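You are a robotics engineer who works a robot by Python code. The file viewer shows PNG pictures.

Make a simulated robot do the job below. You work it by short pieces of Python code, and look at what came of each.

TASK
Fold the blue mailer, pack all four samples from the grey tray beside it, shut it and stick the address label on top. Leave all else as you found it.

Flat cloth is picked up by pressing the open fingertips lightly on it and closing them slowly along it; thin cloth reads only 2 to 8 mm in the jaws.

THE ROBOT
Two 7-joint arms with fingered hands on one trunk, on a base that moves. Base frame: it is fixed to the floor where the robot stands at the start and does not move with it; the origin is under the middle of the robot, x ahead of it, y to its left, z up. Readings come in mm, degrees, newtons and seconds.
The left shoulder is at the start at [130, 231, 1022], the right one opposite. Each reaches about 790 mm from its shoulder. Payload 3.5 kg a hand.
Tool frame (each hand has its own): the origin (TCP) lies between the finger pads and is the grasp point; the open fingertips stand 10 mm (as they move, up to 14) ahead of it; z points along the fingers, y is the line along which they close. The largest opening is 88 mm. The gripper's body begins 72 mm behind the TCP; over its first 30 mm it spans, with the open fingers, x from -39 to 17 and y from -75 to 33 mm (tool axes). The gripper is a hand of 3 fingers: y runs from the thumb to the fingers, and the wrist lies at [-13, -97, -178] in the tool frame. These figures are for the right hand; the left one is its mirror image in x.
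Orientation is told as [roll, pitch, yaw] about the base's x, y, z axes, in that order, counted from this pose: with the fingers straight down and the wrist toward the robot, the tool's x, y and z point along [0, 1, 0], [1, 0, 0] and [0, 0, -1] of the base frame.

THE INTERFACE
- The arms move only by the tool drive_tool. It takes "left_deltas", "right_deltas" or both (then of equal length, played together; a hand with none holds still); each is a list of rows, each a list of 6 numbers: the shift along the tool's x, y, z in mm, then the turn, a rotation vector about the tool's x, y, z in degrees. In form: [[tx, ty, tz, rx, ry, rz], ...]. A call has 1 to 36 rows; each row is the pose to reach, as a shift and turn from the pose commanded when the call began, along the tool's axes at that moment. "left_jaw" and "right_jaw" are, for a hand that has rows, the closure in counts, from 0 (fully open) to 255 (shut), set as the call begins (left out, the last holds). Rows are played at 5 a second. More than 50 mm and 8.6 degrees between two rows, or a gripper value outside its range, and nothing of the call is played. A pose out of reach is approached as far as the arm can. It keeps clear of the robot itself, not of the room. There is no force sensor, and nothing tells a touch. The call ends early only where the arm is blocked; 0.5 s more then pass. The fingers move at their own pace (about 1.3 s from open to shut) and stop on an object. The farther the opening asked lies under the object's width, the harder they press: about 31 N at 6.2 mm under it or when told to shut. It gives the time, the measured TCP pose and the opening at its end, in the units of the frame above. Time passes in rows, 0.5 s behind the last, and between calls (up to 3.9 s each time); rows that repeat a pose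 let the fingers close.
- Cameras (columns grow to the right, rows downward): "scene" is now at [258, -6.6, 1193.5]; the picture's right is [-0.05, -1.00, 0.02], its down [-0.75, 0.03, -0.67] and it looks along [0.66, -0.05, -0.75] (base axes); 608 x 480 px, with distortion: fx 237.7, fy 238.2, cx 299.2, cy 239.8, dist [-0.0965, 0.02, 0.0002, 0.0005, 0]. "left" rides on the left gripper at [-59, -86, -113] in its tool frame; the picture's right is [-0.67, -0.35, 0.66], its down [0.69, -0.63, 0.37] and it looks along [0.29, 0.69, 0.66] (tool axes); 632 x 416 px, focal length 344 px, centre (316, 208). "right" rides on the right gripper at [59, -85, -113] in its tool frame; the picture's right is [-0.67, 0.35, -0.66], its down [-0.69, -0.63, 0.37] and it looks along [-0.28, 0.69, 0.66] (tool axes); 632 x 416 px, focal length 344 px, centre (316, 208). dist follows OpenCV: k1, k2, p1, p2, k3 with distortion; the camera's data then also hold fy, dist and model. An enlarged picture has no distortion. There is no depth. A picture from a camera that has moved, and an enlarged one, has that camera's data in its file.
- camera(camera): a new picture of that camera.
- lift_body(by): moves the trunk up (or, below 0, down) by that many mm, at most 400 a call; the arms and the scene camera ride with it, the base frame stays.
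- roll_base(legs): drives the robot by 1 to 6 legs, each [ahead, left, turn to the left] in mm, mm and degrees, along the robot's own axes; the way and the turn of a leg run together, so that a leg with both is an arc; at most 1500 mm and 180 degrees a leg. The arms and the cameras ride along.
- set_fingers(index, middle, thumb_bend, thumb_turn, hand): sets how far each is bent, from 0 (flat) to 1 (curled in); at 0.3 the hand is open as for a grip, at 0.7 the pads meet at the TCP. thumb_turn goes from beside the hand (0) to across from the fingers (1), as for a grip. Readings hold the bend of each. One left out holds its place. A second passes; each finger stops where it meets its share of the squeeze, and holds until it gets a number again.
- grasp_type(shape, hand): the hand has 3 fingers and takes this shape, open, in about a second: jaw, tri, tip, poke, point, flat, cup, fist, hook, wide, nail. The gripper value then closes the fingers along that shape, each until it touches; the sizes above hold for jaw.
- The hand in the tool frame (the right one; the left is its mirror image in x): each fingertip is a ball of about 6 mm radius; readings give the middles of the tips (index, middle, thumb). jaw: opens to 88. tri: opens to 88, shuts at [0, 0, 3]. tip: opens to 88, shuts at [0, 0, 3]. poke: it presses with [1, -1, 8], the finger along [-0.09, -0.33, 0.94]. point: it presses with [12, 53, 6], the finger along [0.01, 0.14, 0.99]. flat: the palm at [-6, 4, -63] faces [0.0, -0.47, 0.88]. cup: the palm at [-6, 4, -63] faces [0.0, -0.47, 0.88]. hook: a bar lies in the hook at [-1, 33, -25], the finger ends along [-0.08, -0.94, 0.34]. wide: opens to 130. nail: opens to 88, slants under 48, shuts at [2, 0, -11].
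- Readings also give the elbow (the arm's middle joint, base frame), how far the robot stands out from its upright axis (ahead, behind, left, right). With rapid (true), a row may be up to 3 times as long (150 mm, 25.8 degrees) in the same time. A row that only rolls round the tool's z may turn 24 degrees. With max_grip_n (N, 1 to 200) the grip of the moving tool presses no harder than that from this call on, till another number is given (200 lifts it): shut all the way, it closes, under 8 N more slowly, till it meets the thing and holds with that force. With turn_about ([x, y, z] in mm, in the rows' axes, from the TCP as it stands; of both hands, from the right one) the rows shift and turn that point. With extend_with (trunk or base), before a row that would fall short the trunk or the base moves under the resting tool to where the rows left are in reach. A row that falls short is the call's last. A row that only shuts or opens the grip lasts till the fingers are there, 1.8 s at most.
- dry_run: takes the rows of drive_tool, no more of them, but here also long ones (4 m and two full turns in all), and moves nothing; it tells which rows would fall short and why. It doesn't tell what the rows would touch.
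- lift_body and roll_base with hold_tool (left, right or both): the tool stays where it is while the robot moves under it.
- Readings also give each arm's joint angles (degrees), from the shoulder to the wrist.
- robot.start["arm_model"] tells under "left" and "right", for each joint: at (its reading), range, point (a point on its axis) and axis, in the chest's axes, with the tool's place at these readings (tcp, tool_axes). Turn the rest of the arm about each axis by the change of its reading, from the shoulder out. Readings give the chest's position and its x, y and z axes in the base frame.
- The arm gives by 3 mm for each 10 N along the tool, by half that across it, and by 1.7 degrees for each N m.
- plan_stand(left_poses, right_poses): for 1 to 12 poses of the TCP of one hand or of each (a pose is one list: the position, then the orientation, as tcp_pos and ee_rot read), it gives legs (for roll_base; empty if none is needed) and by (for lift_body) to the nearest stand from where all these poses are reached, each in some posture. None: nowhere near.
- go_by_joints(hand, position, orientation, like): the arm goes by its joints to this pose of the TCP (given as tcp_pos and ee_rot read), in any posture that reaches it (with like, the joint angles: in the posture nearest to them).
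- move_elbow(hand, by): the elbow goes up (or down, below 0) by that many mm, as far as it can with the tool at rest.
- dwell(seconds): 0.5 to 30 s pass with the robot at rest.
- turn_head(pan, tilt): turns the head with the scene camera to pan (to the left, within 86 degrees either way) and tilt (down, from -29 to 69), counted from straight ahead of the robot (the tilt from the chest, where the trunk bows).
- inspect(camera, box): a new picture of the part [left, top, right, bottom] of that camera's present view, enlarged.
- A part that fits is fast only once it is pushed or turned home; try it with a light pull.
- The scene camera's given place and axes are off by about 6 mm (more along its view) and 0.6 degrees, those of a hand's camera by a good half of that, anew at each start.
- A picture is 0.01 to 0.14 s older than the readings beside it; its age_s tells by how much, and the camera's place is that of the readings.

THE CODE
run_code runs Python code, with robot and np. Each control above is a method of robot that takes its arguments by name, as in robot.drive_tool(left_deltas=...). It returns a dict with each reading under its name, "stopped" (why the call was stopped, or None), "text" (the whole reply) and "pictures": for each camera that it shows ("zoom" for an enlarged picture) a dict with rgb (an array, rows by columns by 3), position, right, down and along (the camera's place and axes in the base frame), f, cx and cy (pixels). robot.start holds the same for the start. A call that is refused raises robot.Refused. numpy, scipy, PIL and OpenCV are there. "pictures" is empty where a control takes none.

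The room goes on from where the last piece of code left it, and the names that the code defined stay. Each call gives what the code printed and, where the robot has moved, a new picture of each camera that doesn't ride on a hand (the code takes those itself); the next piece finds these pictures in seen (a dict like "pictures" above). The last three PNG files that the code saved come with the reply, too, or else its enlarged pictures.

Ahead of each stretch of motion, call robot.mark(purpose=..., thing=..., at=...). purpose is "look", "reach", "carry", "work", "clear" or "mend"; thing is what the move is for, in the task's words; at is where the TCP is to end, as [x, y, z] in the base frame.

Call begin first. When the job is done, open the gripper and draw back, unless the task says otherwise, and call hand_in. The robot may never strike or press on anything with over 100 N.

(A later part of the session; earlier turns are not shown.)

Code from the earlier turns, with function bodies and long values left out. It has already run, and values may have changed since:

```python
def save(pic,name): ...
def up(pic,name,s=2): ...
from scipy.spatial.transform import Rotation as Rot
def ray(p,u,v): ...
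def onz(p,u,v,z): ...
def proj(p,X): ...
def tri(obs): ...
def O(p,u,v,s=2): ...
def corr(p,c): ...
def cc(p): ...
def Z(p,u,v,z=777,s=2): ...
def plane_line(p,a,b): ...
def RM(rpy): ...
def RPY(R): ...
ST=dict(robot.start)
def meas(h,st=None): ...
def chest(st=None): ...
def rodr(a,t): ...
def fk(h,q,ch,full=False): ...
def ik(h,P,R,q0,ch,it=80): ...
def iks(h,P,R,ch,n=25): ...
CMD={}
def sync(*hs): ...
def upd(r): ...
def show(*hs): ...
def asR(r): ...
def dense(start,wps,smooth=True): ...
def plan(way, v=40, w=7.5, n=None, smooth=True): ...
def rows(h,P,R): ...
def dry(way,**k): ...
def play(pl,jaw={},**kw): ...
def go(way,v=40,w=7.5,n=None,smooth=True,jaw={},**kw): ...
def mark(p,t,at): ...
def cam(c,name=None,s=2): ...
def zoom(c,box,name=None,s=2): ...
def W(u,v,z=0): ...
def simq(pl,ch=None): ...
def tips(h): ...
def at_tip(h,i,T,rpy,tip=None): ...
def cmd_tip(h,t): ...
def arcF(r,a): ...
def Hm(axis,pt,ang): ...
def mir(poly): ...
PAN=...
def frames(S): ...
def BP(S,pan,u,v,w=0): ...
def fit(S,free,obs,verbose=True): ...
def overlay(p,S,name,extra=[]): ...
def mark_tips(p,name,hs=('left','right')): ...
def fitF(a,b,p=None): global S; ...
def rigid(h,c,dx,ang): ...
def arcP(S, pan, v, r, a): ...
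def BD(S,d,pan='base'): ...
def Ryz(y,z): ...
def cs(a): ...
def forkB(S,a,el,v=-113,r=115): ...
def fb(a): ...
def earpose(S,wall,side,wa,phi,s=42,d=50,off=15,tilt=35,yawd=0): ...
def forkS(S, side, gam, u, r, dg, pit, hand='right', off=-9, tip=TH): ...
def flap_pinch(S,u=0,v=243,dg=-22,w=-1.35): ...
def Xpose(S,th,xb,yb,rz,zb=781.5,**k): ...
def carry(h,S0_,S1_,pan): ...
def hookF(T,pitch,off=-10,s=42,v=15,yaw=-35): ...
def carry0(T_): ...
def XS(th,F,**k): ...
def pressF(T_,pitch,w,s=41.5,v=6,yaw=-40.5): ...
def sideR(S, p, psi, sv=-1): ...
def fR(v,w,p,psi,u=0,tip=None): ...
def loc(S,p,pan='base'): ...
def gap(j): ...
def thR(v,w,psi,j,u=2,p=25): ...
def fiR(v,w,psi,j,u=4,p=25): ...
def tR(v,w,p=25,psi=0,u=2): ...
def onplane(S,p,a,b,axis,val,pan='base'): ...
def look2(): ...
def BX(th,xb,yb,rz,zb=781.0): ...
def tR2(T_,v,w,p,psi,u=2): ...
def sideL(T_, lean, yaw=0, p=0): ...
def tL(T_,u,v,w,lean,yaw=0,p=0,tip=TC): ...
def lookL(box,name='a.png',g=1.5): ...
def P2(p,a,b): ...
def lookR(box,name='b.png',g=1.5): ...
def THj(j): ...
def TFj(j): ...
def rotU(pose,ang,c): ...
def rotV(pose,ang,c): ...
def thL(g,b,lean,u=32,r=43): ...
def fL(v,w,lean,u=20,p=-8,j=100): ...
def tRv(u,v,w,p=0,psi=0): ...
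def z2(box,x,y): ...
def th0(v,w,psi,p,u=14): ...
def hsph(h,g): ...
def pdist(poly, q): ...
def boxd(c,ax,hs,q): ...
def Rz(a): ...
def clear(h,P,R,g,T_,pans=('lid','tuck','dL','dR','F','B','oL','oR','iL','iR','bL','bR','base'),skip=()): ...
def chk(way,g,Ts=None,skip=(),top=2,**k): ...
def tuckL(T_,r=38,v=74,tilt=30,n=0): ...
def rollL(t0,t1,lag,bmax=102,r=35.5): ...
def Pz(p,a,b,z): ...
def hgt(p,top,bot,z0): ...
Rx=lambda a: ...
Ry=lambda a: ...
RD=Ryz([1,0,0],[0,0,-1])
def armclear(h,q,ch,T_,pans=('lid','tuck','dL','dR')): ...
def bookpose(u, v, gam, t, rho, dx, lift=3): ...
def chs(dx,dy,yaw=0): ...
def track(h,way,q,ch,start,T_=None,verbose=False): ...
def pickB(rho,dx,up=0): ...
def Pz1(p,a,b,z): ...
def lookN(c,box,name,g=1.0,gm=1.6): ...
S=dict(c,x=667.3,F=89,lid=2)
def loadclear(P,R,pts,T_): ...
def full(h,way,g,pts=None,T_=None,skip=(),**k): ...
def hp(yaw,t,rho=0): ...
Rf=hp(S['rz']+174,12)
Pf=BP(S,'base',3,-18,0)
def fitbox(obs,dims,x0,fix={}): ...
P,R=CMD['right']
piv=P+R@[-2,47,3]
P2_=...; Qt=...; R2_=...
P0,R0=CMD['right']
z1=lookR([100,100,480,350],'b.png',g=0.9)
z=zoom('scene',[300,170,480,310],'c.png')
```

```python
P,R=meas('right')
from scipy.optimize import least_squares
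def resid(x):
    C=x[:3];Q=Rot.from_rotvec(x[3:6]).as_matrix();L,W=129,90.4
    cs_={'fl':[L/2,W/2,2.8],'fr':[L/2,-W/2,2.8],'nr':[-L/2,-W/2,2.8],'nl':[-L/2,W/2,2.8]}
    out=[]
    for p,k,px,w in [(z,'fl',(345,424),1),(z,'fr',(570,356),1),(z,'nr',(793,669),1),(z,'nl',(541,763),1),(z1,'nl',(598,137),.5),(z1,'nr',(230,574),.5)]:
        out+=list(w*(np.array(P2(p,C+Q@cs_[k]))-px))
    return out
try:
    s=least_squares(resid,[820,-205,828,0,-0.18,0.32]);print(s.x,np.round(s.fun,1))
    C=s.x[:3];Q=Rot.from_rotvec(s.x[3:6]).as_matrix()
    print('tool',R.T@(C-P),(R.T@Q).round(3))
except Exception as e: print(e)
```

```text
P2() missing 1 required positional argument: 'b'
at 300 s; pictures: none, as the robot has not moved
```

```python
obs=[((1,1,1),z,345,424),((1,-1,1),z,570,356),((-1,-1,1),z,793,669),((-1,1,1),z,541,763),((-1,1,1),z1,598,137),((-1,-1,1),z1,230,574),((-1,-1,-1),z1,208,588)]
C,Q=fitbox(obs,(129,90.4,5.6),[820,-205,828,0,-10,18])
print('tool',(R.T@(C-P)).round(1));print((R.T@Q).round(3))
C1,Q1=fitbox(obs[:4],(129,90.4,5.6),[820,-205,828,0,-10,18])
print('tool',(R.T@(C1-P)).round(1));print((R.T@Q1).round(3))
cb=R.T@(C-P);Qt=R.T@Q
BKT=np.array([cb+Qt@[a,b,c] for a in (-64.5,-32,0,32,64.5) for b in (-45.2,0,45.2) for c in (-2.8,2.8)])
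print(Pf,Rot.from_matrix(Rf@RD.T).as_euler('xyz',degrees=True))
print(BP(S,'base',0,0,0),BP(S,'base',65,0,0),BP(S,'base',0,105,0),BP(S,'lid',0,0,0))
for k in PAN: print(k,PAN[k][0],np.round(PAN[k][3],0).tolist() if len(PAN[k][3])<8 else len(PAN[k][3]))
```

```text
[ 822.  -207.2  824. ] [-0.4 -9.6 18.2] [3. 2. 8. 5. 1. 1. 0.]
tool [-18.3  -1.4   2.1]
[[-1. -0. -0.]
 [-0.  1.  0.]
 [ 0.  0. -1.]]
[ 826.7 -209.6  819.4] [-2.8 -9.4 18.2] [2. 1. 1. 1.]
tool [-21.   -5.3   7.1]
[[-1.  -0.  -0. ]
 [-0.   1.   0.1]
 [ 0.   0.1 -1. ]]
[671.5   2.8 802.2] [  0.  12. 178.]
[667.3  20.3 780.6] [731.5  24.8 780.6] [660.  124.  780.6] [602.7  15.8 714.7]
base None [[66.0, 115.0], [-66.0, 115.0], [-66.0, -115.0], [66.0, -115.0]]
F base 8
B base [[-66.0, 111.0], [-136.0, 111.0], [-136.0, -111.0], [-66.0, -111.0]]
lid B [[-136.0, 103.0], [-266.0, 103.0], [-266.0, -103.0], [-136.0, -103.0]]
tuck lid 8
FeL F [[70.0, 111.0], [70.0, 170.0], [73.0, 173.0], [117.0, 173.0], [130.0, 149.0], [132.0, 111.0]]
BeL B [[-70.0, 111.0], [-70.0, 170.0], [-73.0, 173.0], [-117.0, 173.0], [-130.0, 149.0], [-132.0, 111.0]]
oL base [[68.0, 115.0], [68.0, 183.0], [-68.0, 183.0], [-68.0, 115.0]]
bL oL [[64, 183], [64, 189], [-64, 189], [-64, 183]]
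iL bL 12
dL lid [[-138.0, 103.0], [-143.0, 122.0], [-153.0, 137.0], [-170.0, 151.0], [-193.0, 162.0], [-238.0, 162.0], [-259.0, 104.0]]
FeR F [[70.0, -111.0], [70.0, -170.0], [73.0, -173.0], [117.0, -173.0], [130.0, -149.0], [132.0, -111.0]]
BeR B [[-70.0, -111.0], [-70.0, -170.0], [-73.0, -173.0], [-117.0, -173.0], [-130.0, -149.0], [-132.0, -111.0]]
oR base [[68.0, -115.0], [68.0, -183.0], [-68.0, -183.0], [-68.0, -115.0]]
bR oR [[64, -183], [64, -189], [-64, -189], [-64, -183]]
iR bR 12
dR lid [[-138.0, -103.0], [-143.0, -122.0], [-153.0, -137.0], [-170.0, -151.0], [-193.0, -162.0], [-238.0, -162.0], [-259.0, -104.0]]
at 300 s; pictures: none, as the robot has not moved
```

```python
def tcpin(u,v,zz): 
    p=BP(S,'base',u,v,0);p[2]=zz;return p
Rf=hp(S['rz']+176,12)
way=[(np.array([782,-190,872.]),hp(118,2,-6)),(np.array([735,-120,900.]),hp(145,8,-2)),(tcpin(8,-36,897),hp(S['rz']+172,12)),(tcpin(5,-24,872),Rf)]
full('right',way,90,BKT,v=24,w=6)
print()
for tt in (12,8,4):
  for yy in (174,177,180):
    Rf=hp(S['rz']+yy,tt);q=np.array(ST['right_joint angles']);ch=chest()
    for zz in (850,825,800):
        p=tcpin(3,-22,zz);q,e=ik('right',p,Rf,q,ch);q,e=ik('right',p,Rf,q,ch)
        print(tt,yy,zz,[c for c in clear('right',p,Rf,90,S) if c[1] not in('table',)][:3],loadclear(p,Rf,BKT,S),armclear('right',q,ch,S),round(e,1),q.round(0))
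```

```text
0 [ 796. -204.  845.] [(68, 'oR', 'dipI'), (70, 'bR', 'dipI')] (26, 'stand') (120, 'stand', 6) 0.0 [ 123.   78. -114.   99.  -47.   66.   65.]
1 [ 787. -196.  865.] [(61, 'oR', 'dipM'), (63, 'bR', 'dipI')] (26, 'stand') (104, 'stand', 6) 0.0 
2 [ 778. -185.  876.] [(54, 'oR', 'tipM'), (55, 'bR', 'dipM')] (33, 'stand') (88, 'stand', 6) 0.0 
3 [ 769. -173.  885.] [(45, 'oR', 'tipM'), (46, 'bR', 'tipM')] (27, 'stand') (74, 'stand', 6) 0.0 
4 [ 759. -159.  892.] [(40, 'bR', 'tipM'), (40, 'oR', 'tipM')] (31, 'stand') (60, 'stand', 6) 0.0 [ 133.   70. -113.  101.  -54.   80.   60.]
5 [ 749. -143.  897.] [(36, 'bR', 'tipM'), (37, 'oR', 'tipM')] (38, 'bR') (52, 'stand', 6) 0.0 
6 [ 739. -126.  900.] [(35, 'bR', 'tipM'), (36, 'oR', 'tipM')] (32, 'gusR') (49, 'stand', 6) 0.0 
7 [ 728. -109.  900.] [(34, 'bR', 'tipI'), (35, 'iR', 'tipI')] (38, 'bR') (54, 'stand', 6) 0.0 
8 [716. -88. 900.] [(35, 'bR', 'tipI'), (36, 'iR', 'tipI')] (37, 'bR') (63, 'stand', 6) 0.0 [ 137.   57. -109.  104.  -57.   85.   54.]
9 [703. -66. 899.] [(37, 'tuck', 'b1'), (44, 'bR', 'tipI')] (36, 'bR') (72, 'stand', 6) 0.0 
10 [692. -45. 899.] [(29, 'tuck', 'b1'), (32, 'lid', 'pipI')] (36, 'bR') (81, 'stand', 6) 0.0 
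11 [682. -26. 898.] [(23, 'lid', 'pipI'), (24, 'tuck', 'b1')] (34, 'lid') (73, 'tuck', 5) 0.0 
12 [677. -12. 896.] [(18, 'lid', 'pipI'), (21, 'tuck', 'b2')] (33, 'lid') (68, 'tuck', 5) 0.0 [ 139.   41. -104.  102.  -59.   88.   47.]
13 [674.  -3. 872.] [(15, 'lid', 'pipI'), (26, 'B', 'dipI')] (30, 'F') (53, 'tuck', 5) 0.0 [ 137.   38. -105.  102.  -60.   86.   46.]

12 174 850 [(12, 'lid', 'pipI'), (16, 'B', 'dipI'), (16, 'F', 'th')] (11, 'F') (41, 'tuck', 5) 0.0 [ 135.   37. -106.  102.  -60.   81.   49.]
12 174 825 [(10, 'B', 'pipI'), (10, 'F', 'th2'), (12, 'lid', 'pipI')] (9, 'F') (31, 'tuck', 4) 0.0 [ 133.   36. -107.  103.  -61.   78.   50.]
12 174 800 [(1, 'base', 'tipI'), (8, 'B', 'pipI'), (10, 'F', 'th2')] (3, 'base') (24, 'tuck', 4) 0.0 [ 131.   34. -109.  102.  -62.   75.   52.]
12 177 850 [(12, 'lid', 'pipI'), (16, 'B', 'dipI'), (16, 'F', 'th')] (15, 'F') (41, 'tuck', 5) 0.0 [ 135.   37. -106.  102.  -60.   82.   46.]
12 177 825 [(10, 'B', 'pipI'), (10, 'F', 'th2'), (12, 'lid', 'pipI')] (13, 'F') (31, 'tuck', 4) 0.0 [ 133.   35. -107.  102.  -61.   79.   48.]
12 177 800 [(1, 'base', 'tipI'), (8, 'B', 'pipI'), (10, 'F', 'th2')] (3, 'base') (23, 'tuck', 4) 0.0 [ 131.   34. -108.  102.  -62.   76.   49.]
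12 180 850 [(12, 'lid', 'pipI'), (16, 'F', 'th'), (17, 'B', 'dipI')] (19, 'F') (41, 'tuck', 5) 0.0 [ 136.   36. -106.  102.  -61.   84.   43.]
12 180 825 [(10, 'F', 'th2'), (11, 'B', 'pipI'), (13, 'lid', 'pipI')] (17, 'F') (30, 'tuck', 4) 0.0 [ 133.   35. -107.  102.  -62.   80.   45.]
12 180 800 [(1, 'base', 'tipI'), (8, 'B', 'pipI'), (10, 'F', 'th2')] (3, 'base') (22, 'tuck', 4) 0.0 [ 131.   33. -108.  102.  -63.   77.   46.]
8 174 850 [(13, 'lid', 'pipI'), (14, 'F', 'th'), (17, 'B', 'dipI')] (9, 'F') (47, 'tuck', 4) 0.0 [ 134.   37. -106.  100.  -58.   85.   45.]
8 174 825 [(9, 'F', 'th2'), (12, 'B', 'pipI'), (12, 'lid', 'pipI')] (8, 'F') (38, 'tuck', 4) 0.0 [ 131.   35. -107.  100.  -59.   82.   46.]
8 174 800 [(4, 'base', 'tipI'), (8, 'F', 'th2'), (9, 'B', 'pipI')] (6, 'base') (33, 'tuck', 4) 0.0 [ 129.   34. -108.   99.  -60.   78.   47.]
8 177 850 [(13, 'lid', 'pipI'), (14, 'F', 'th'), (17, 'B', 'dipI')] (13, 'F') (46, 'tuck', 4) 0.0 [ 134.   36. -106.   99.  -59.   86.   42.]
8 177 825 [(9, 'F', 'th2'), (12, 'B', 'pipI'), (13, 'lid', 'pipI')] (12, 'F') (37, 'tuck', 4) 0.0 [ 131.   35. -107.   99.  -60.   83.   43.]
8 177 800 [(4, 'base', 'tipI'), (8, 'F', 'th2'), (10, 'B', 'pipI')] (6, 'base') (32, 'tuck', 4) 0.0 [ 129.   33. -108.   99.  -61.   80.   44.]
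8 180 850 [(14, 'F', 'th'), (14, 'lid', 'pipI'), (17, 'B', 'dipI')] (18, 'F') (45, 'tuck', 4) 0.0 [ 134.   35. -106.   99.  -60.   88.   39.]
8 180 825 [(8, 'F', 'th2'), (12, 'B', 'pipI'), (13, 'lid', 'pipI')] (17, 'F') (36, 'tuck', 4) 0.0 [ 132.   34. -107.   99.  -61.   85.   41.]
8 180 800 [(4, 'base', 'tipI'), (8, 'F', 'th2'), (10, 'B', 'pipI')] (6, 'base') (31, 'tuck', 4) 0.0 [ 129.   33. -108.   98.  -62.   82.   41.]
4 174 850 [(13, 'F', 'th'), (15, 'lid', 'pipI'), (18, 'B', 'dipI')] (9, 'F') (51, 'tuck', 4) 0.0 [ 132.   36. -105.   97.  -57.   89.   41.]
4 174 825 [(7, 'F', 'th2'), (14, 'B', 'pipI'), (14, 'lid', 'pipI')] (8, 'F') (44, 'tuck', 4) 0.0 [ 129.   35. -106.   97.  -58.   86.   42.]
4 174 800 [(7, 'F', 'th2'), (7, 'base', 'tipI'), (11, 'B', 'pipI')] (8, 'F') (41, 'tuck', 4) 0.0 [ 127.   33. -108.   96.  -58.   83.   43.]
4 177 850 [(13, 'F', 'th'), (15, 'lid', 'pipI'), (18, 'B', 'dipI')] (13, 'F') (50, 'tuck', 4) 0.0 [ 132.   35. -105.   96.  -58.   90.   38.]
4 177 825 [(7, 'F', 'th2'), (14, 'B', 'pipI'), (14, 'lid', 'pipI')] (12, 'F') (43, 'tuck', 4) 0.0 [ 130.   34. -106.   96.  -58.   87.   39.]
4 177 800 [(7, 'F', 'th2'), (7, 'base', 'tipI'), (12, 'B', 'pipI')] (9, 'base') (40, 'tuck', 4) 0.0 [ 127.   33. -108.   96.  -59.   84.   40.]
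4 180 850 [(13, 'F', 'th'), (15, 'lid', 'pipI'), (18, 'B', 'dipI')] (17, 'F') (49, 'tuck', 4) 0.0 [ 132.   35. -105.   96.  -59.   92.   36.]
4 180 825 [(7, 'F', 'th2'), (14, 'B', 'pipI'), (14, 'lid', 'pipI')] (17, 'F') (42, 'tuck', 4) 0.0 [ 130.   33. -107.   96.  -60.   89.   36.]
4 180 800 [(7, 'F', 'th2'), (7, 'base', 'tipI'), (12, 'B', 'pipI')] (9, 'base') (39, 'tuck', 4) 0.0 [ 127.   32. -108.   95.  -60.   86.   37.]
at 300 s; pictures: none, as the robot has not moved
```

```python
Rf=hp(S['rz']+179,7)
way=[(np.array([778,-190,868.]),hp(118,2,-6)),(np.array([730,-122,893.]),hp(146,6,-2)),(tcpin(9,-38,890),hp(S['rz']+174,8)),(tcpin(4,-24,868),Rf)]
full('right',way,90,BKT,v=20,w=5)
mark('carry','price list sample',tcpin(3,-22,797))
r=go({'right':way},v=[15,22,22,14],w=5)
show('right')
pr=cam('right','a.png');z1=lookR([100,100,480,350],'b.png',g=0.9);pl=cam('left','c.png')
```

```text
0 [ 796. -205.  841.] [(68, 'oR', 'dipI'), (70, 'disp', 'cam')] (26, 'stand') (122, 'stand', 6) 0.0 [ 123.   78. -114.   99.  -47.   64.   65.]
1 [ 787. -198.  857.] [(61, 'oR', 'dipM'), (63, 'bR', 'dipI')] (29, 'stand') (110, 'stand', 6) 0.0 
2 [ 778. -190.  868.] [(54, 'oR', 'dipM'), (56, 'bR', 'dipM')] (33, 'stand') (97, 'stand', 6) 0.0 
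3 [ 770. -181.  875.] [(47, 'oR', 'tipM'), (48, 'bR', 'tipM')] (36, 'stand') (85, 'stand', 6) 0.0 
4 [ 761. -171.  881.] [(41, 'bR', 'tipM'), (41, 'oR', 'tipM')] (31, 'stand') (73, 'stand', 6) 0.0 [ 131.   72. -114.  102.  -53.   78.   62.]
5 [ 753. -159.  886.] [(36, 'bR', 'tipM'), (36, 'oR', 'tipM')] (36, 'F') (62, 'stand', 6) 0.0 
6 [ 745. -147.  890.] [(32, 'bR', 'tipM'), (33, 'oR', 'tipM')] (33, 'F') (53, 'stand', 6) 0.0 
7 [ 737. -134.  892.] [(30, 'bR', 'tipM'), (31, 'oR', 'tipM')] (32, 'bR') (47, 'stand', 6) 0.0 
8 [ 730. -121.  893.] [(29, 'bR', 'tipM'), (31, 'iR', 'tipM')] (33, 'bR') (46, 'stand', 6) 0.0 [ 134.   63. -111.  103.  -56.   85.   54.]
9 [ 721. -107.  893.] [(28, 'bR', 'tipI'), (30, 'iR', 'tipI')] (32, 'bR') (50, 'stand', 6) 0.0 
10 [713. -90. 893.] [(30, 'bR', 'tipI'), (31, 'iR', 'tipI')] (32, 'bR') (54, 'stand', 6) 0.0 
11 [704. -73. 893.] [(36, 'bR', 'tipI'), (36, 'iR', 'tipI')] (32, 'bR') (59, 'stand', 6) 0.0 
12 [696. -55. 892.] [(37, 'lid', 'pipI'), (39, 'tuck', 'b1')] (30, 'bR') (64, 'stand', 6) 0.0 [ 136.   50. -107.  102.  -57.   88.   48.]
13 [689. -39. 891.] [(30, 'lid', 'pipI'), (35, 'tuck', 'b1')] (33, 'bR') (69, 'stand', 6) 0.0 
14 [682. -24. 891.] [(24, 'lid', 'pipI'), (31, 'tuck', 'b1')] (35, 'lid') (73, 'stand', 6) 0.0 
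15 [677. -12. 887.] [(20, 'lid', 'pipI'), (31, 'tuck', 'b1')] (34, 'lid') (69, 'tuck', 5) 0.0 
16 [673.  -3. 868.] [(16, 'lid', 'pipI'), (23, 'F', 'th')] (25, 'F') (55, 'tuck', 4) 0.0 [ 135.   37. -105.   98.  -59.   91.   38.]
right [673.3  -4.1 867. ] [   0.1    7.1 -177.3] err [ 0.4 -1.  -1. ] [-0.1 -0.1 -0.3] w 90.9 tips [[5.3, 49.3, 1.7], [-9.8, 46.8, 2.3], [-1.8, -50.8, 0.1]] q [135.5, 37.1, -104.6, 98.8, -58.9, 90.5, 39.3]
at 305 s; pictures: scene, a.png, b.png, c.png
```

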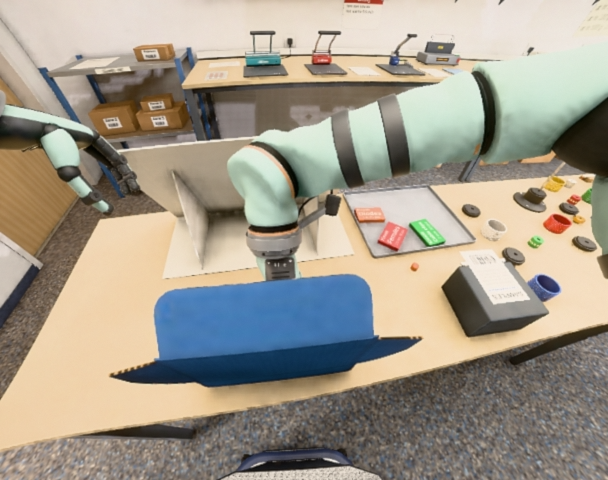

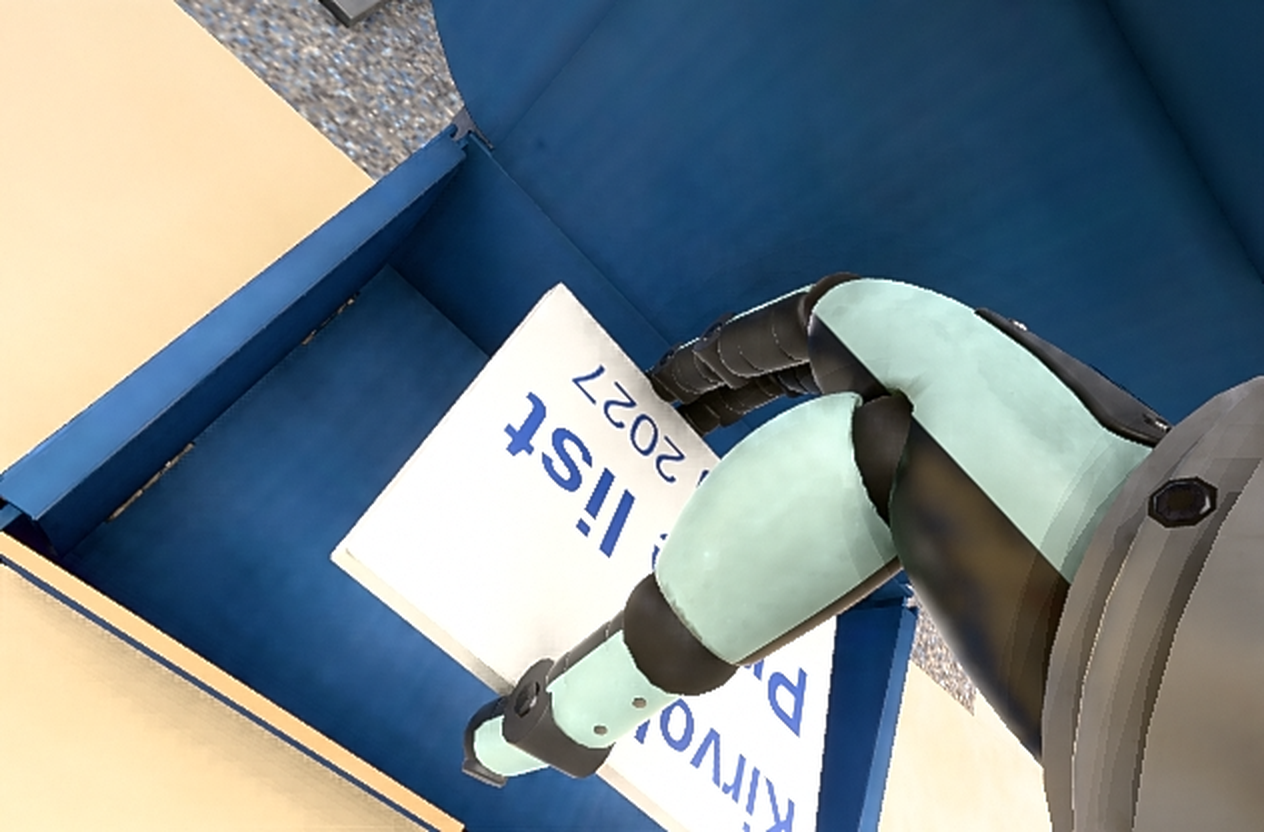

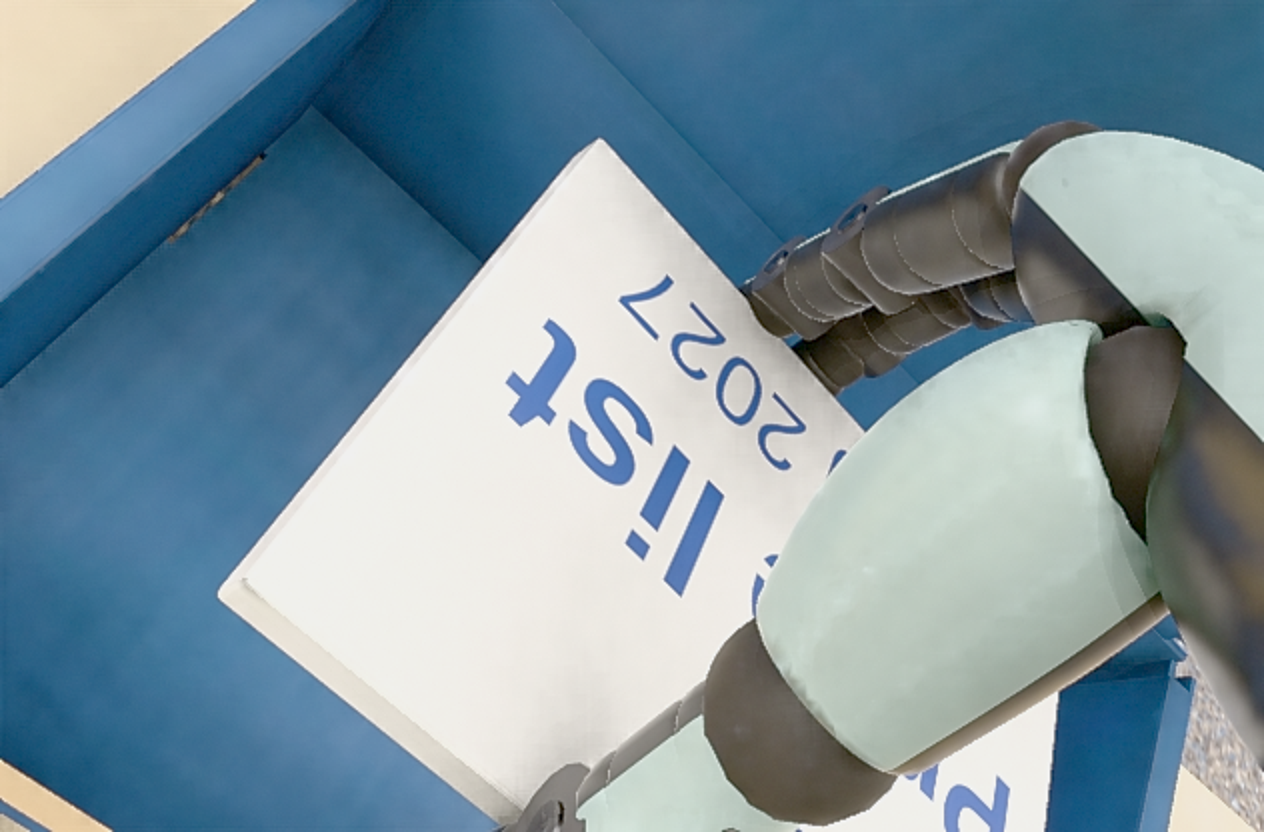

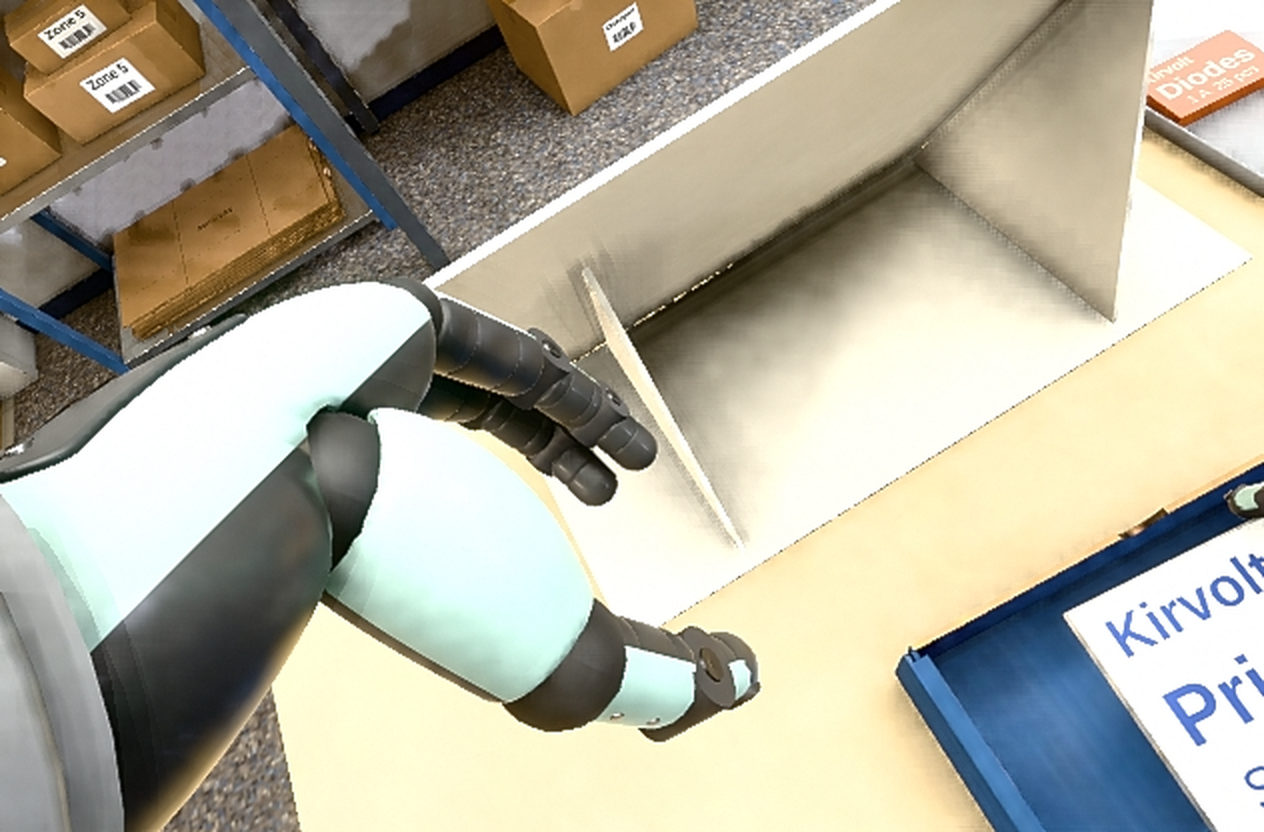

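```python
overlay(pr,S,'a.png')
```

```text
at 305 s; pictures: a.png
```

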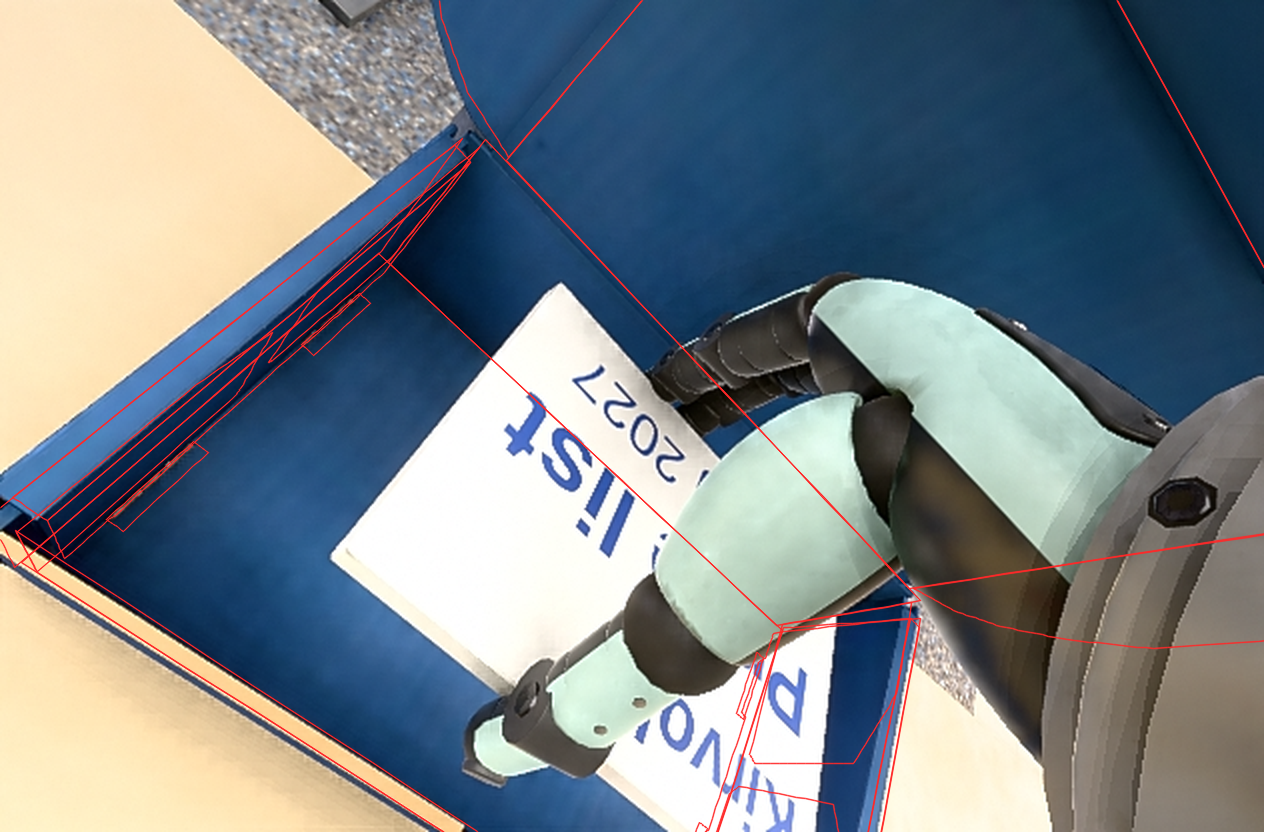

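```python
Rf=hp(S['rz']+179.5,4)
Pf=tcpin(1,-22,798)
print([c for c in clear('right',Pf,Rf,100,S)][:9])
mark('carry','price list sample',Pf)
r=go({'right':[(tcpin(2,-23,835),hp(S['rz']+179.5,6)),(Pf,Rf)]},v=[14,10])
show('right');print(tips('right') if callable(tips) else '')
pr=cam('right');overlay(pr,S,'a.png')
```

```text
[(4, 'F', 'th2'), (5, 'base', 'tipI'), (7, 'B', 'dipI'), (8, 'table', 'tipI'), (24, 'lid', 'prI'), (53, 'bR', 'cam'), (53, 'iR', 'cam'), (56, 'oR', 'cam'), (65, 'gusR', 'cam2')]
right [669.4  -2.5 797.1] [  -0.2    4.3 -176.2] err [-0.4 -1.2 -0.9] [ 0.2 -0.3  0.3] w 87.0 tips [[5.1, 47.9, 3.4], [-10.7, 46.1, 3.2], [0.1, -52.4, 0.5]] q [128.1, 32.5, -107.9, 97.3, -59.6, 84.0, 38.9]
[[622.3 -10.7 790.1]
 [623.1   5.2 790.5]
 [721.6   0.9 800.5]]
at 307 s; pictures: scene, a.png
```

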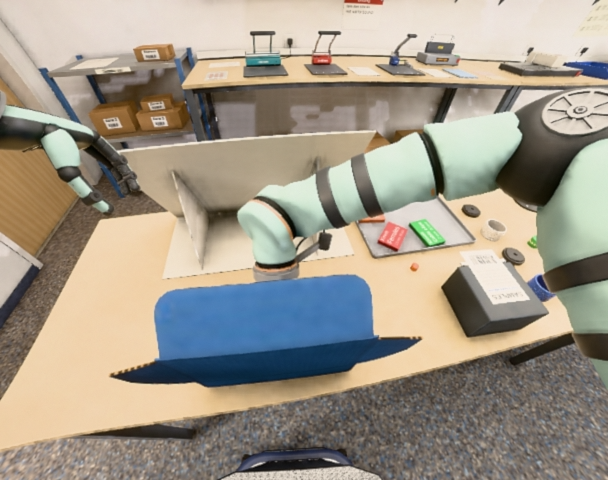

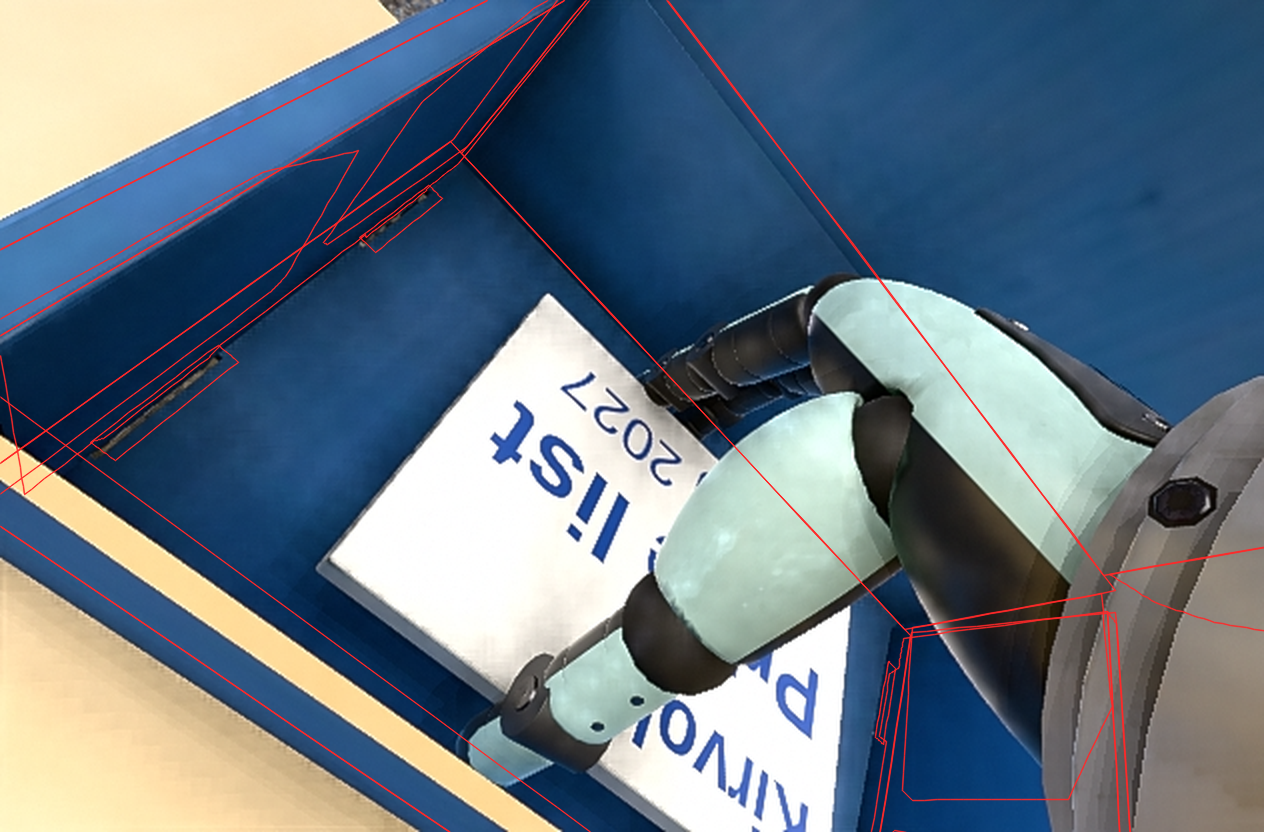

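```python
zD=z  # earlier picture with Diodes visible
zt=zoom('scene',[350,190,460,277],'a.png')
print(zt['rgb'].shape)
```

```text
(480, 608, 3)
at 307 s; pictures: a.png
```

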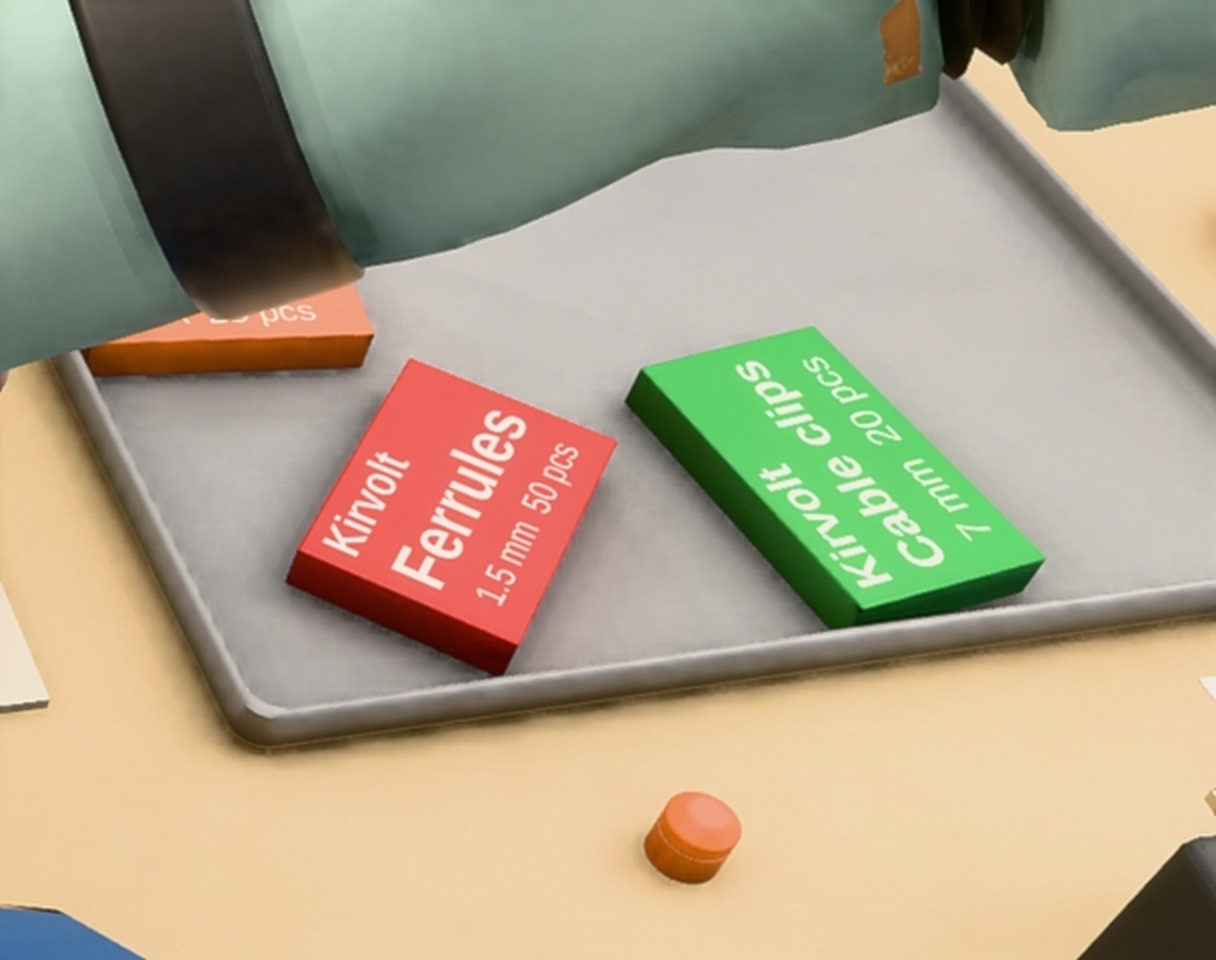

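```python
def rect(p,pts,zz):
    W=np.array([Pz(p,a,b,zz) for a,b in pts]);C=W.mean(0)
    e=[W[(i+1)%4]-W[i] for i in range(4)];print(W.round(1)[:,:2].tolist(),C.round(1),[round(np.linalg.norm(x),1) for x in e],[round(np.degrees(np.arctan2(x[1],x[0])),1) for x in e]);return C,W
Cr,Wr=rect(zt,[(411,358),(617,441),(516,648),(300,553)],793)
Cg,Wg=rect(zt,[(642,370),(813,326),(1044,561),(861,609)],793)
Cd,Wd=rect(zD,[(350,276),(513,273),(546,346),(377,351)],793)
print([Pz(zt,a,b,zz).round(1) for a,b,zz in [(516,648,793),(503,674,781.5),(861,609,793),(1044,561,793),(1022,594,781.5),(642,370,793),(627,402,781.5),(373,336,793),(362,367,781.5)]])
print('rim',[Pz(zt,a,b,790).round(1) for a,b in [(260,710),(700,652),(1200,586),(70,360),(170,560)]])
```

```text
[[940.2, -256.3], [911.2, -296.4], [849.8, -251.9], [878.4, -212.4]] [ 894.9 -254.3  793. ] [np.float64(49.5), np.float64(75.9), np.float64(48.8), np.float64(75.9)] [np.float64(-125.9), np.float64(144.1), np.float64(54.1), np.float64(-35.4)]
[[934.7, -311.1], [949.0, -359.1], [871.4, -379.7], [858.6, -332.1]] [ 903.5 -345.5  793. ] [np.float64(50.1), np.float64(80.3), np.float64(49.3), np.float64(79.0)] [np.float64(-73.4), np.float64(-165.1), np.float64(105.1), np.float64(15.5)]
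[[994.1, -180.8], [994.4, -249.5], [950.0, -250.4], [948.8, -182.4]] [ 971.8 -215.8  793. ] [np.float64(68.6), np.float64(44.5), np.float64(68.0), np.float64(45.4)] [np.float64(-89.7), np.float64(-178.8), np.float64(91.0), np.float64(2.0)]
[array([ 849.8, -251.9,  793. ]), array([ 851.8, -253.6,  781.5]), array([ 858.6, -332.1,  793. ]), array([ 871.4, -379.7,  793. ]), array([ 871.6, -380.5,  781.5]), array([ 934.7, -311.1,  793. ]), array([ 935.4, -312. ,  781.5]), array([ 948.1, -249.3,  793. ]), array([ 949.3, -250.3,  781.5])]
rim [array([ 836.8, -193.3,  790. ]), array([ 849.9, -293.8,  790. ]), array([ 865.7, -414.4,  790. ]), array([ 944.7, -174.9,  790. ]), array([ 879.8, -184. ,  790. ])]
at 307 s; pictures: none, as the robot has not moved
```

```python
ch=chest()
def scan(u,v,zz,yaw,t,rho,g=62):
    R=hp(S['rz']+yaw,t,rho);q=np.array(ST['right_joint angles']);out=[]
    for dz in (70,35,0):
        p=tcpin(u,v,zz+dz)
        for _ in range(3): q,e=ik('right',p,R,q,ch)
        out+= [c for c in clear('right',p,R,g,S) if c[1] not in('table','base')][:2]+[armclear('right',q,ch,S)]
    print((u,v,yaw,t,rho),sorted(out,key=lambda c:c[0])[:3],round(e,1),q.round(0))
for v in (45,-25):
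    for yaw,t,rho in [(90,0,0),(90,0,10),(90,0,-10),(105,0,0),(120,0,0),(180,0,0)]:
        scan(4,v,797,yaw,t,rho)
for v in (45,-45,0): scan(0,v,797,180,3,0)
```

```text
(4, 45, 90, 0, 0) [(-20, 'tuck', 'cam2'), (-7, 'tuck', 5), (-6, 'lid', 'cam2')] 0.0 [ 141.   35. -124.  117.  -35.    7.  140.]
(4, 45, 90, 0, 10) [(-15, 'tuck', 'cam2'), (7, 'iL', 'pipI'), (10, 'iL', 'pipM')] 0.0 [ 133.   37. -117.  110.  -31.   22.  130.]
(4, 45, 90, 0, -10) [(-39, 'tuck', 5), (-29, 'tuck', 6), (-27, 'tuck', 'wr')] 0.0 [ 152.   27. -133.  122.  -33.  -12.  150.]
(4, 45, 105, 0, 0) [(-4, 'tuck', 'cam2'), (6, 'iL', 'pipM'), (10, 'bL', 'pipM')] 0.0 [ 132.   38. -115.  111.  -40.   24.  120.]
(4, 45, 120, 0, 0) [(7, 'iL', 'pipM'), (11, 'iL', 'pipM'), (12, 'bL', 'pipM')] 0.0 [ 127.   37. -109.  104.  -42.   40.  100.]
(4, 45, 180, 0, 0) [(11, 'F', 'th4'), (18, 'F', 'th2'), (20, 'B', 'pipM')] 0.0 [ 126.   19. -106.   80.  -57.   93.   34.]
(4, -25, 90, 0, 0) [(-6, 'dR', 'cam2'), (-4, 'dR', 'cam2'), (-2, 'tuck', 'cam')] 0.0 [ 139.   48. -127.  124.  -42.   10.  135.]
(4, -25, 90, 0, 10) [(4, 'tuck', 'cam'), (18, 'dR', 'cam2'), (20, 'dR', 'cam2')] 0.0 [ 131.   50. -120.  117.  -36.   25.  124.]
(4, -25, 90, 0, -10) [(-19, 'dR', 'cam'), (-17, 'dR', 'cam'), (-16, 'dR', 'cam')] 0.0 [ 150.   39. -139.  130.  -42.  -11.  146.]
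(4, -25, 105, 0, 0) [(18, 'tuck', 'cam'), (23, 'dR', 'cam2'), (25, 'dR', 'cam2')] 0.0 [ 131.   50. -117.  118.  -44.   27.  114.]
(4, -25, 120, 0, 0) [(29, 'F', 'th4'), (33, 'iR', 'th4'), (35, 'F', 'th3')] 0.0 [ 126.   49. -112.  112.  -45.   43.   95.]
(4, -25, 180, 0, 0) [(11, 'F', 'th4'), (18, 'F', 'th2'), (20, 'B', 'pipM')] 0.0 [ 126.   31. -109.   92.  -59.   90.   33.]
(0, 45, 180, 3, 0) [(15, 'B', 'pipI'), (17, 'lid', 'pipI'), (18, 'B', 'pipI')] 0.0 [ 127.   20. -106.   84.  -57.   88.   38.]
(0, -45, 180, 3, 0) [(15, 'B', 'pipI'), (17, 'lid', 'pipI'), (18, 'B', 'pipI')] 0.0 [ 127.   36. -109.   99.  -60.   85.   36.]
(0, 0, 180, 3, 0) [(15, 'B', 'pipI'), (17, 'lid', 'pipI'), (18, 'B', 'pipI')] 0.0 [ 127.   28. -107.   92.  -59.   86.   37.]
at 307 s; pictures: none, as the robot has not moved
```

```python
mark('clear','price list sample',tcpin(2,-26,872))
P0,R0=CMD['right']
Ps=np.array([P0+[-0.5,0,0.5],P0+[-1,0,2],tcpin(0,-22,812),tcpin(1,-23,840),tcpin(3,-27,872)]);Rs=np.array([R0]*5)
r=play({'right':(Ps,Rs)},jaw={'right':62})
show('right')
pr=cam('right');overlay(pr,S,'a.png')
def boxgrip(C,yaw,rho=0,zz=796.5): return np.array([C[0],C[1],zz]),hp(yaw,0,rho)
Pg,Rg=boxgrip(Cr,54.3)
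way=[(np.array([700,-55,897.]),hp(168,5)),(np.array([770,-190,895.]),hp(120,0)),(np.array([868,-256,865.]),hp(68,0)),(Pg+[0,0,32],Rg),(Pg,Rg)]
full('right',way,72,v=[30,40,40,25,14],w=7.5)
```

```text
right [670.6  -5.1 874.2] [  -0.2    4.1 -176.4] err [-1.5  1.   2.2] [ 0.2 -0.1  0.1] w 96.5 tips [[4.9, 50.7, 0.9], [-9.0, 55.2, 1.1], [-0.4, -54.5, -2.4]] q [134.9, 36.9, -104.6, 97.1, -58.0, 94.3, 35.4]
0 [686. -30. 888.] [(32, 'lid', 'pipI'), (37, 'F', 'th')]  (58, 'stand', 6) 0.0 [ 135.   43. -106.   98.  -57.   94.   38.]
1 [699. -52. 897.] [(39, 'tuck', 'b1'), (43, 'F', 'th')]  (53, 'stand', 6) 0.0 
2 [710. -75. 897.] [(39, 'bR', 'tipI'), (40, 'iR', 'tipI')]  (45, 'stand', 6) 0.0 
3 [721. -98. 897.] [(35, 'bR', 'tipI'), (36, 'iR', 'tipI')]  (38, 'stand', 6) 0.0 
4 [ 731. -121.  897.] [(35, 'stand', 'wr'), (36, 'bR', 'tipM')]  (34, 'stand', 6) 0.0 [ 134.   62. -112.   99.  -54.   89.   50.]
5 [ 741. -143.  896.] [(41, 'bR', 'tipM'), (41, 'stand', 'wr')]  (40, 'stand', 6) 0.0 
6 [ 751. -163.  896.] [(52, 'bR', 'tipM'), (52, 'oR', 'tipM')]  (56, 'stand', 6) 0.0 
7 [ 762. -180.  895.] [(64, 'bR', 'tipM'), (64, 'oR', 'tipM')]  (75, 'stand', 6) 0.0 
8 [ 774. -194.  895.] [(77, 'oR', 'tipM'), (78, 'bR', 'tipM')]  (93, 'stand', 6) 0.0 [ 131.   74. -116.   95.  -50.   83.   63.]
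9 [ 786. -207.  893.] [(86, 'stand', 'b2'), (88, 'disp', 'th')]  (111, 'stand', 6) 0.0 
10 [ 800. -220.  891.] [(78, 'stand', 'pipM'), (81, 'disp', 'th')]  (126, 'stand', 6) 0.0 
11 [ 814. -232.  888.] [(65, 'stand', 'pipM'), (78, 'disp', 'th')]  (140, 'stand', 6) 0.0 
12 [ 828. -242.  883.] [(57, 'stand', 'pipM'), (78, 'disp', 'th')]  (151, 'stand', 6) 0.0 [ 130.   79. -119.   90.  -46.   69.   84.]
13 [ 842. -250.  878.] [(55, 'stand', 'pipM'), (82, 'disp', 'th')]  (159, 'stand', 6) 0.0 
14 [ 857. -255.  871.] [(57, 'stand', 'pipI'), (88, 'disp', 'th2')]  (162, 'stand', 6) 0.0 
15 [ 871. -256.  863.] [(55, 'stand', 'pipI'), (94, 'disp', 'th2')]  (157, 'disp', 5) 0.0 
16 [ 889. -255.  842.] [(58, 'stand', 'pipI'), (91, 'disp', 'cam')]  (141, 'disp', 5) 0.0 [ 126.   75. -124.   87.  -41.   45.  113.]
17 [ 895. -254.  823.] [(60, 'stand', 'pipI'), (77, 'disp', 'cam')]  (125, 'disp', 6) 0.0 
18 [ 895. -254.  809.] [(60, 'stand', 'pipI'), (64, 'disp', 'cam')]  (112, 'disp', 5) 0.0 
19 [ 895. -254.  796.] [(55, 'disp', 'cam'), (60, 'stand', 'pipI')]  (102, 'disp', 5) 0.2 [ 121.   72. -124.   87.  -39.   35.  118.]
at 309 s; pictures: scene, a.png
```

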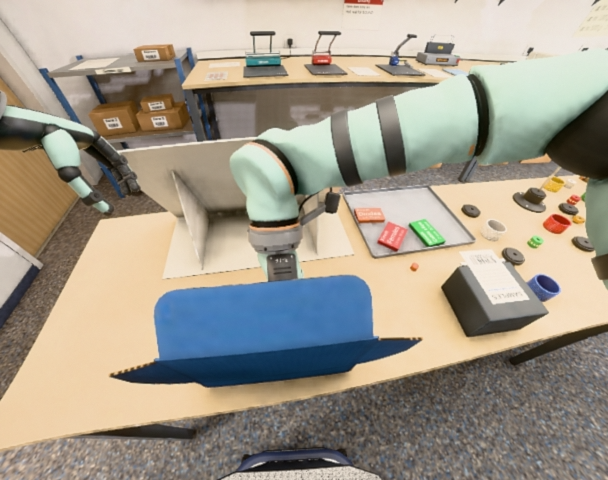

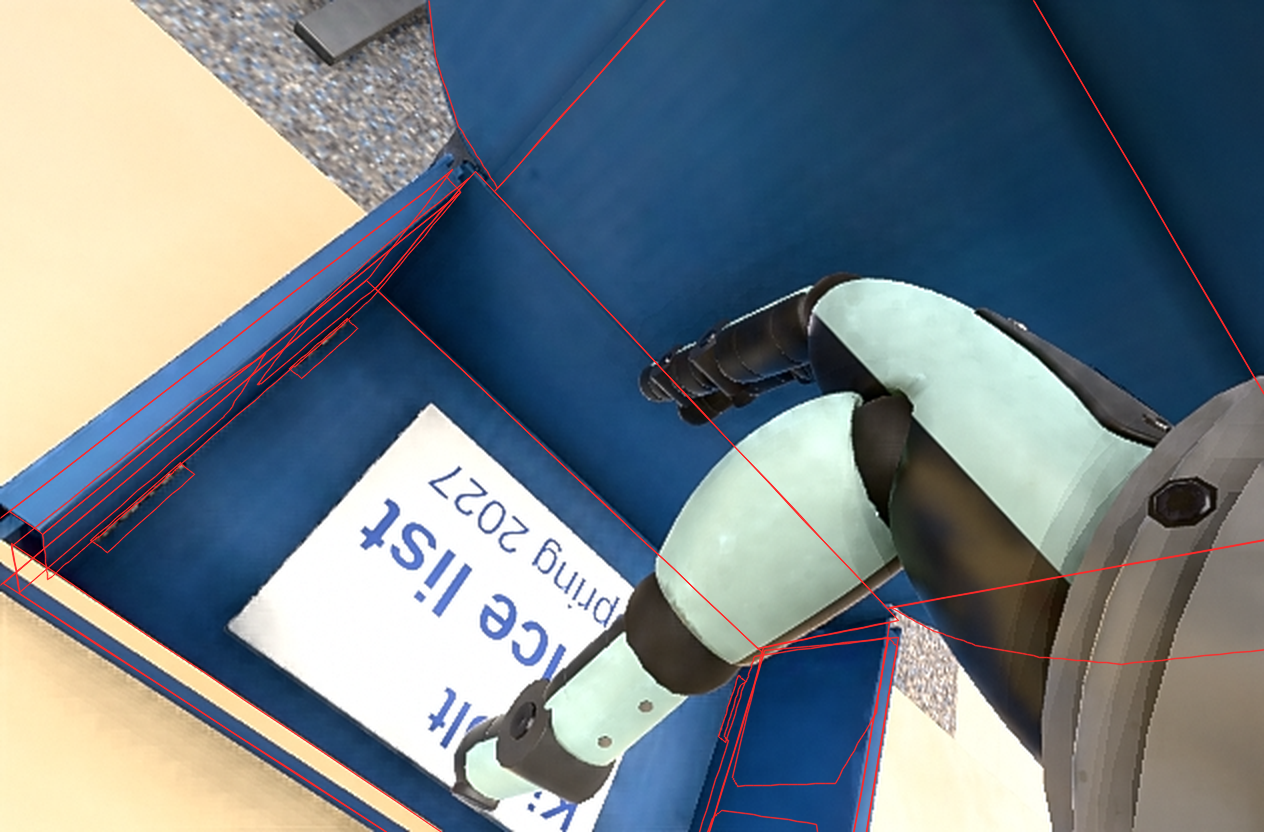

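```python
print([loc(S,Pz(pr,a,b,787.5)) for a,b in [(431,402),(228,624)]])
mark('reach','Ferrules sample',Pg)
r=go({'right':way},v=[30,40,40,25,14],w=7.5,jaw={'right':120})
show('right');print(tips('right'))
pr=cam('right','a.png');z=zoom('scene',[350,190,460,277],'b.png')
```

```text
[array([-42.8, -70.4,   7. ]), array([ 48.1, -71.2,   7. ])]
right [ 894.5 -253.6  794.1] [ 0.2  0.  54.4] err [-0.4  0.7 -2.4] [0.1 0.2 0.1] w 68.0 tips [[5.1, 40.1, 2.5], [-9.0, 40.3, 2.9], [0.3, -41.6, 2.9]] q [123.6, 72.7, -126.0, 88.5, -38.7, 34.3, 118.1]
[[ 913.7 -218.   791.6]
 [ 925.3 -226.1  791.2]
 [ 870.  -287.2  791.2]]
at 314 s; pictures: scene, a.png, b.png
```

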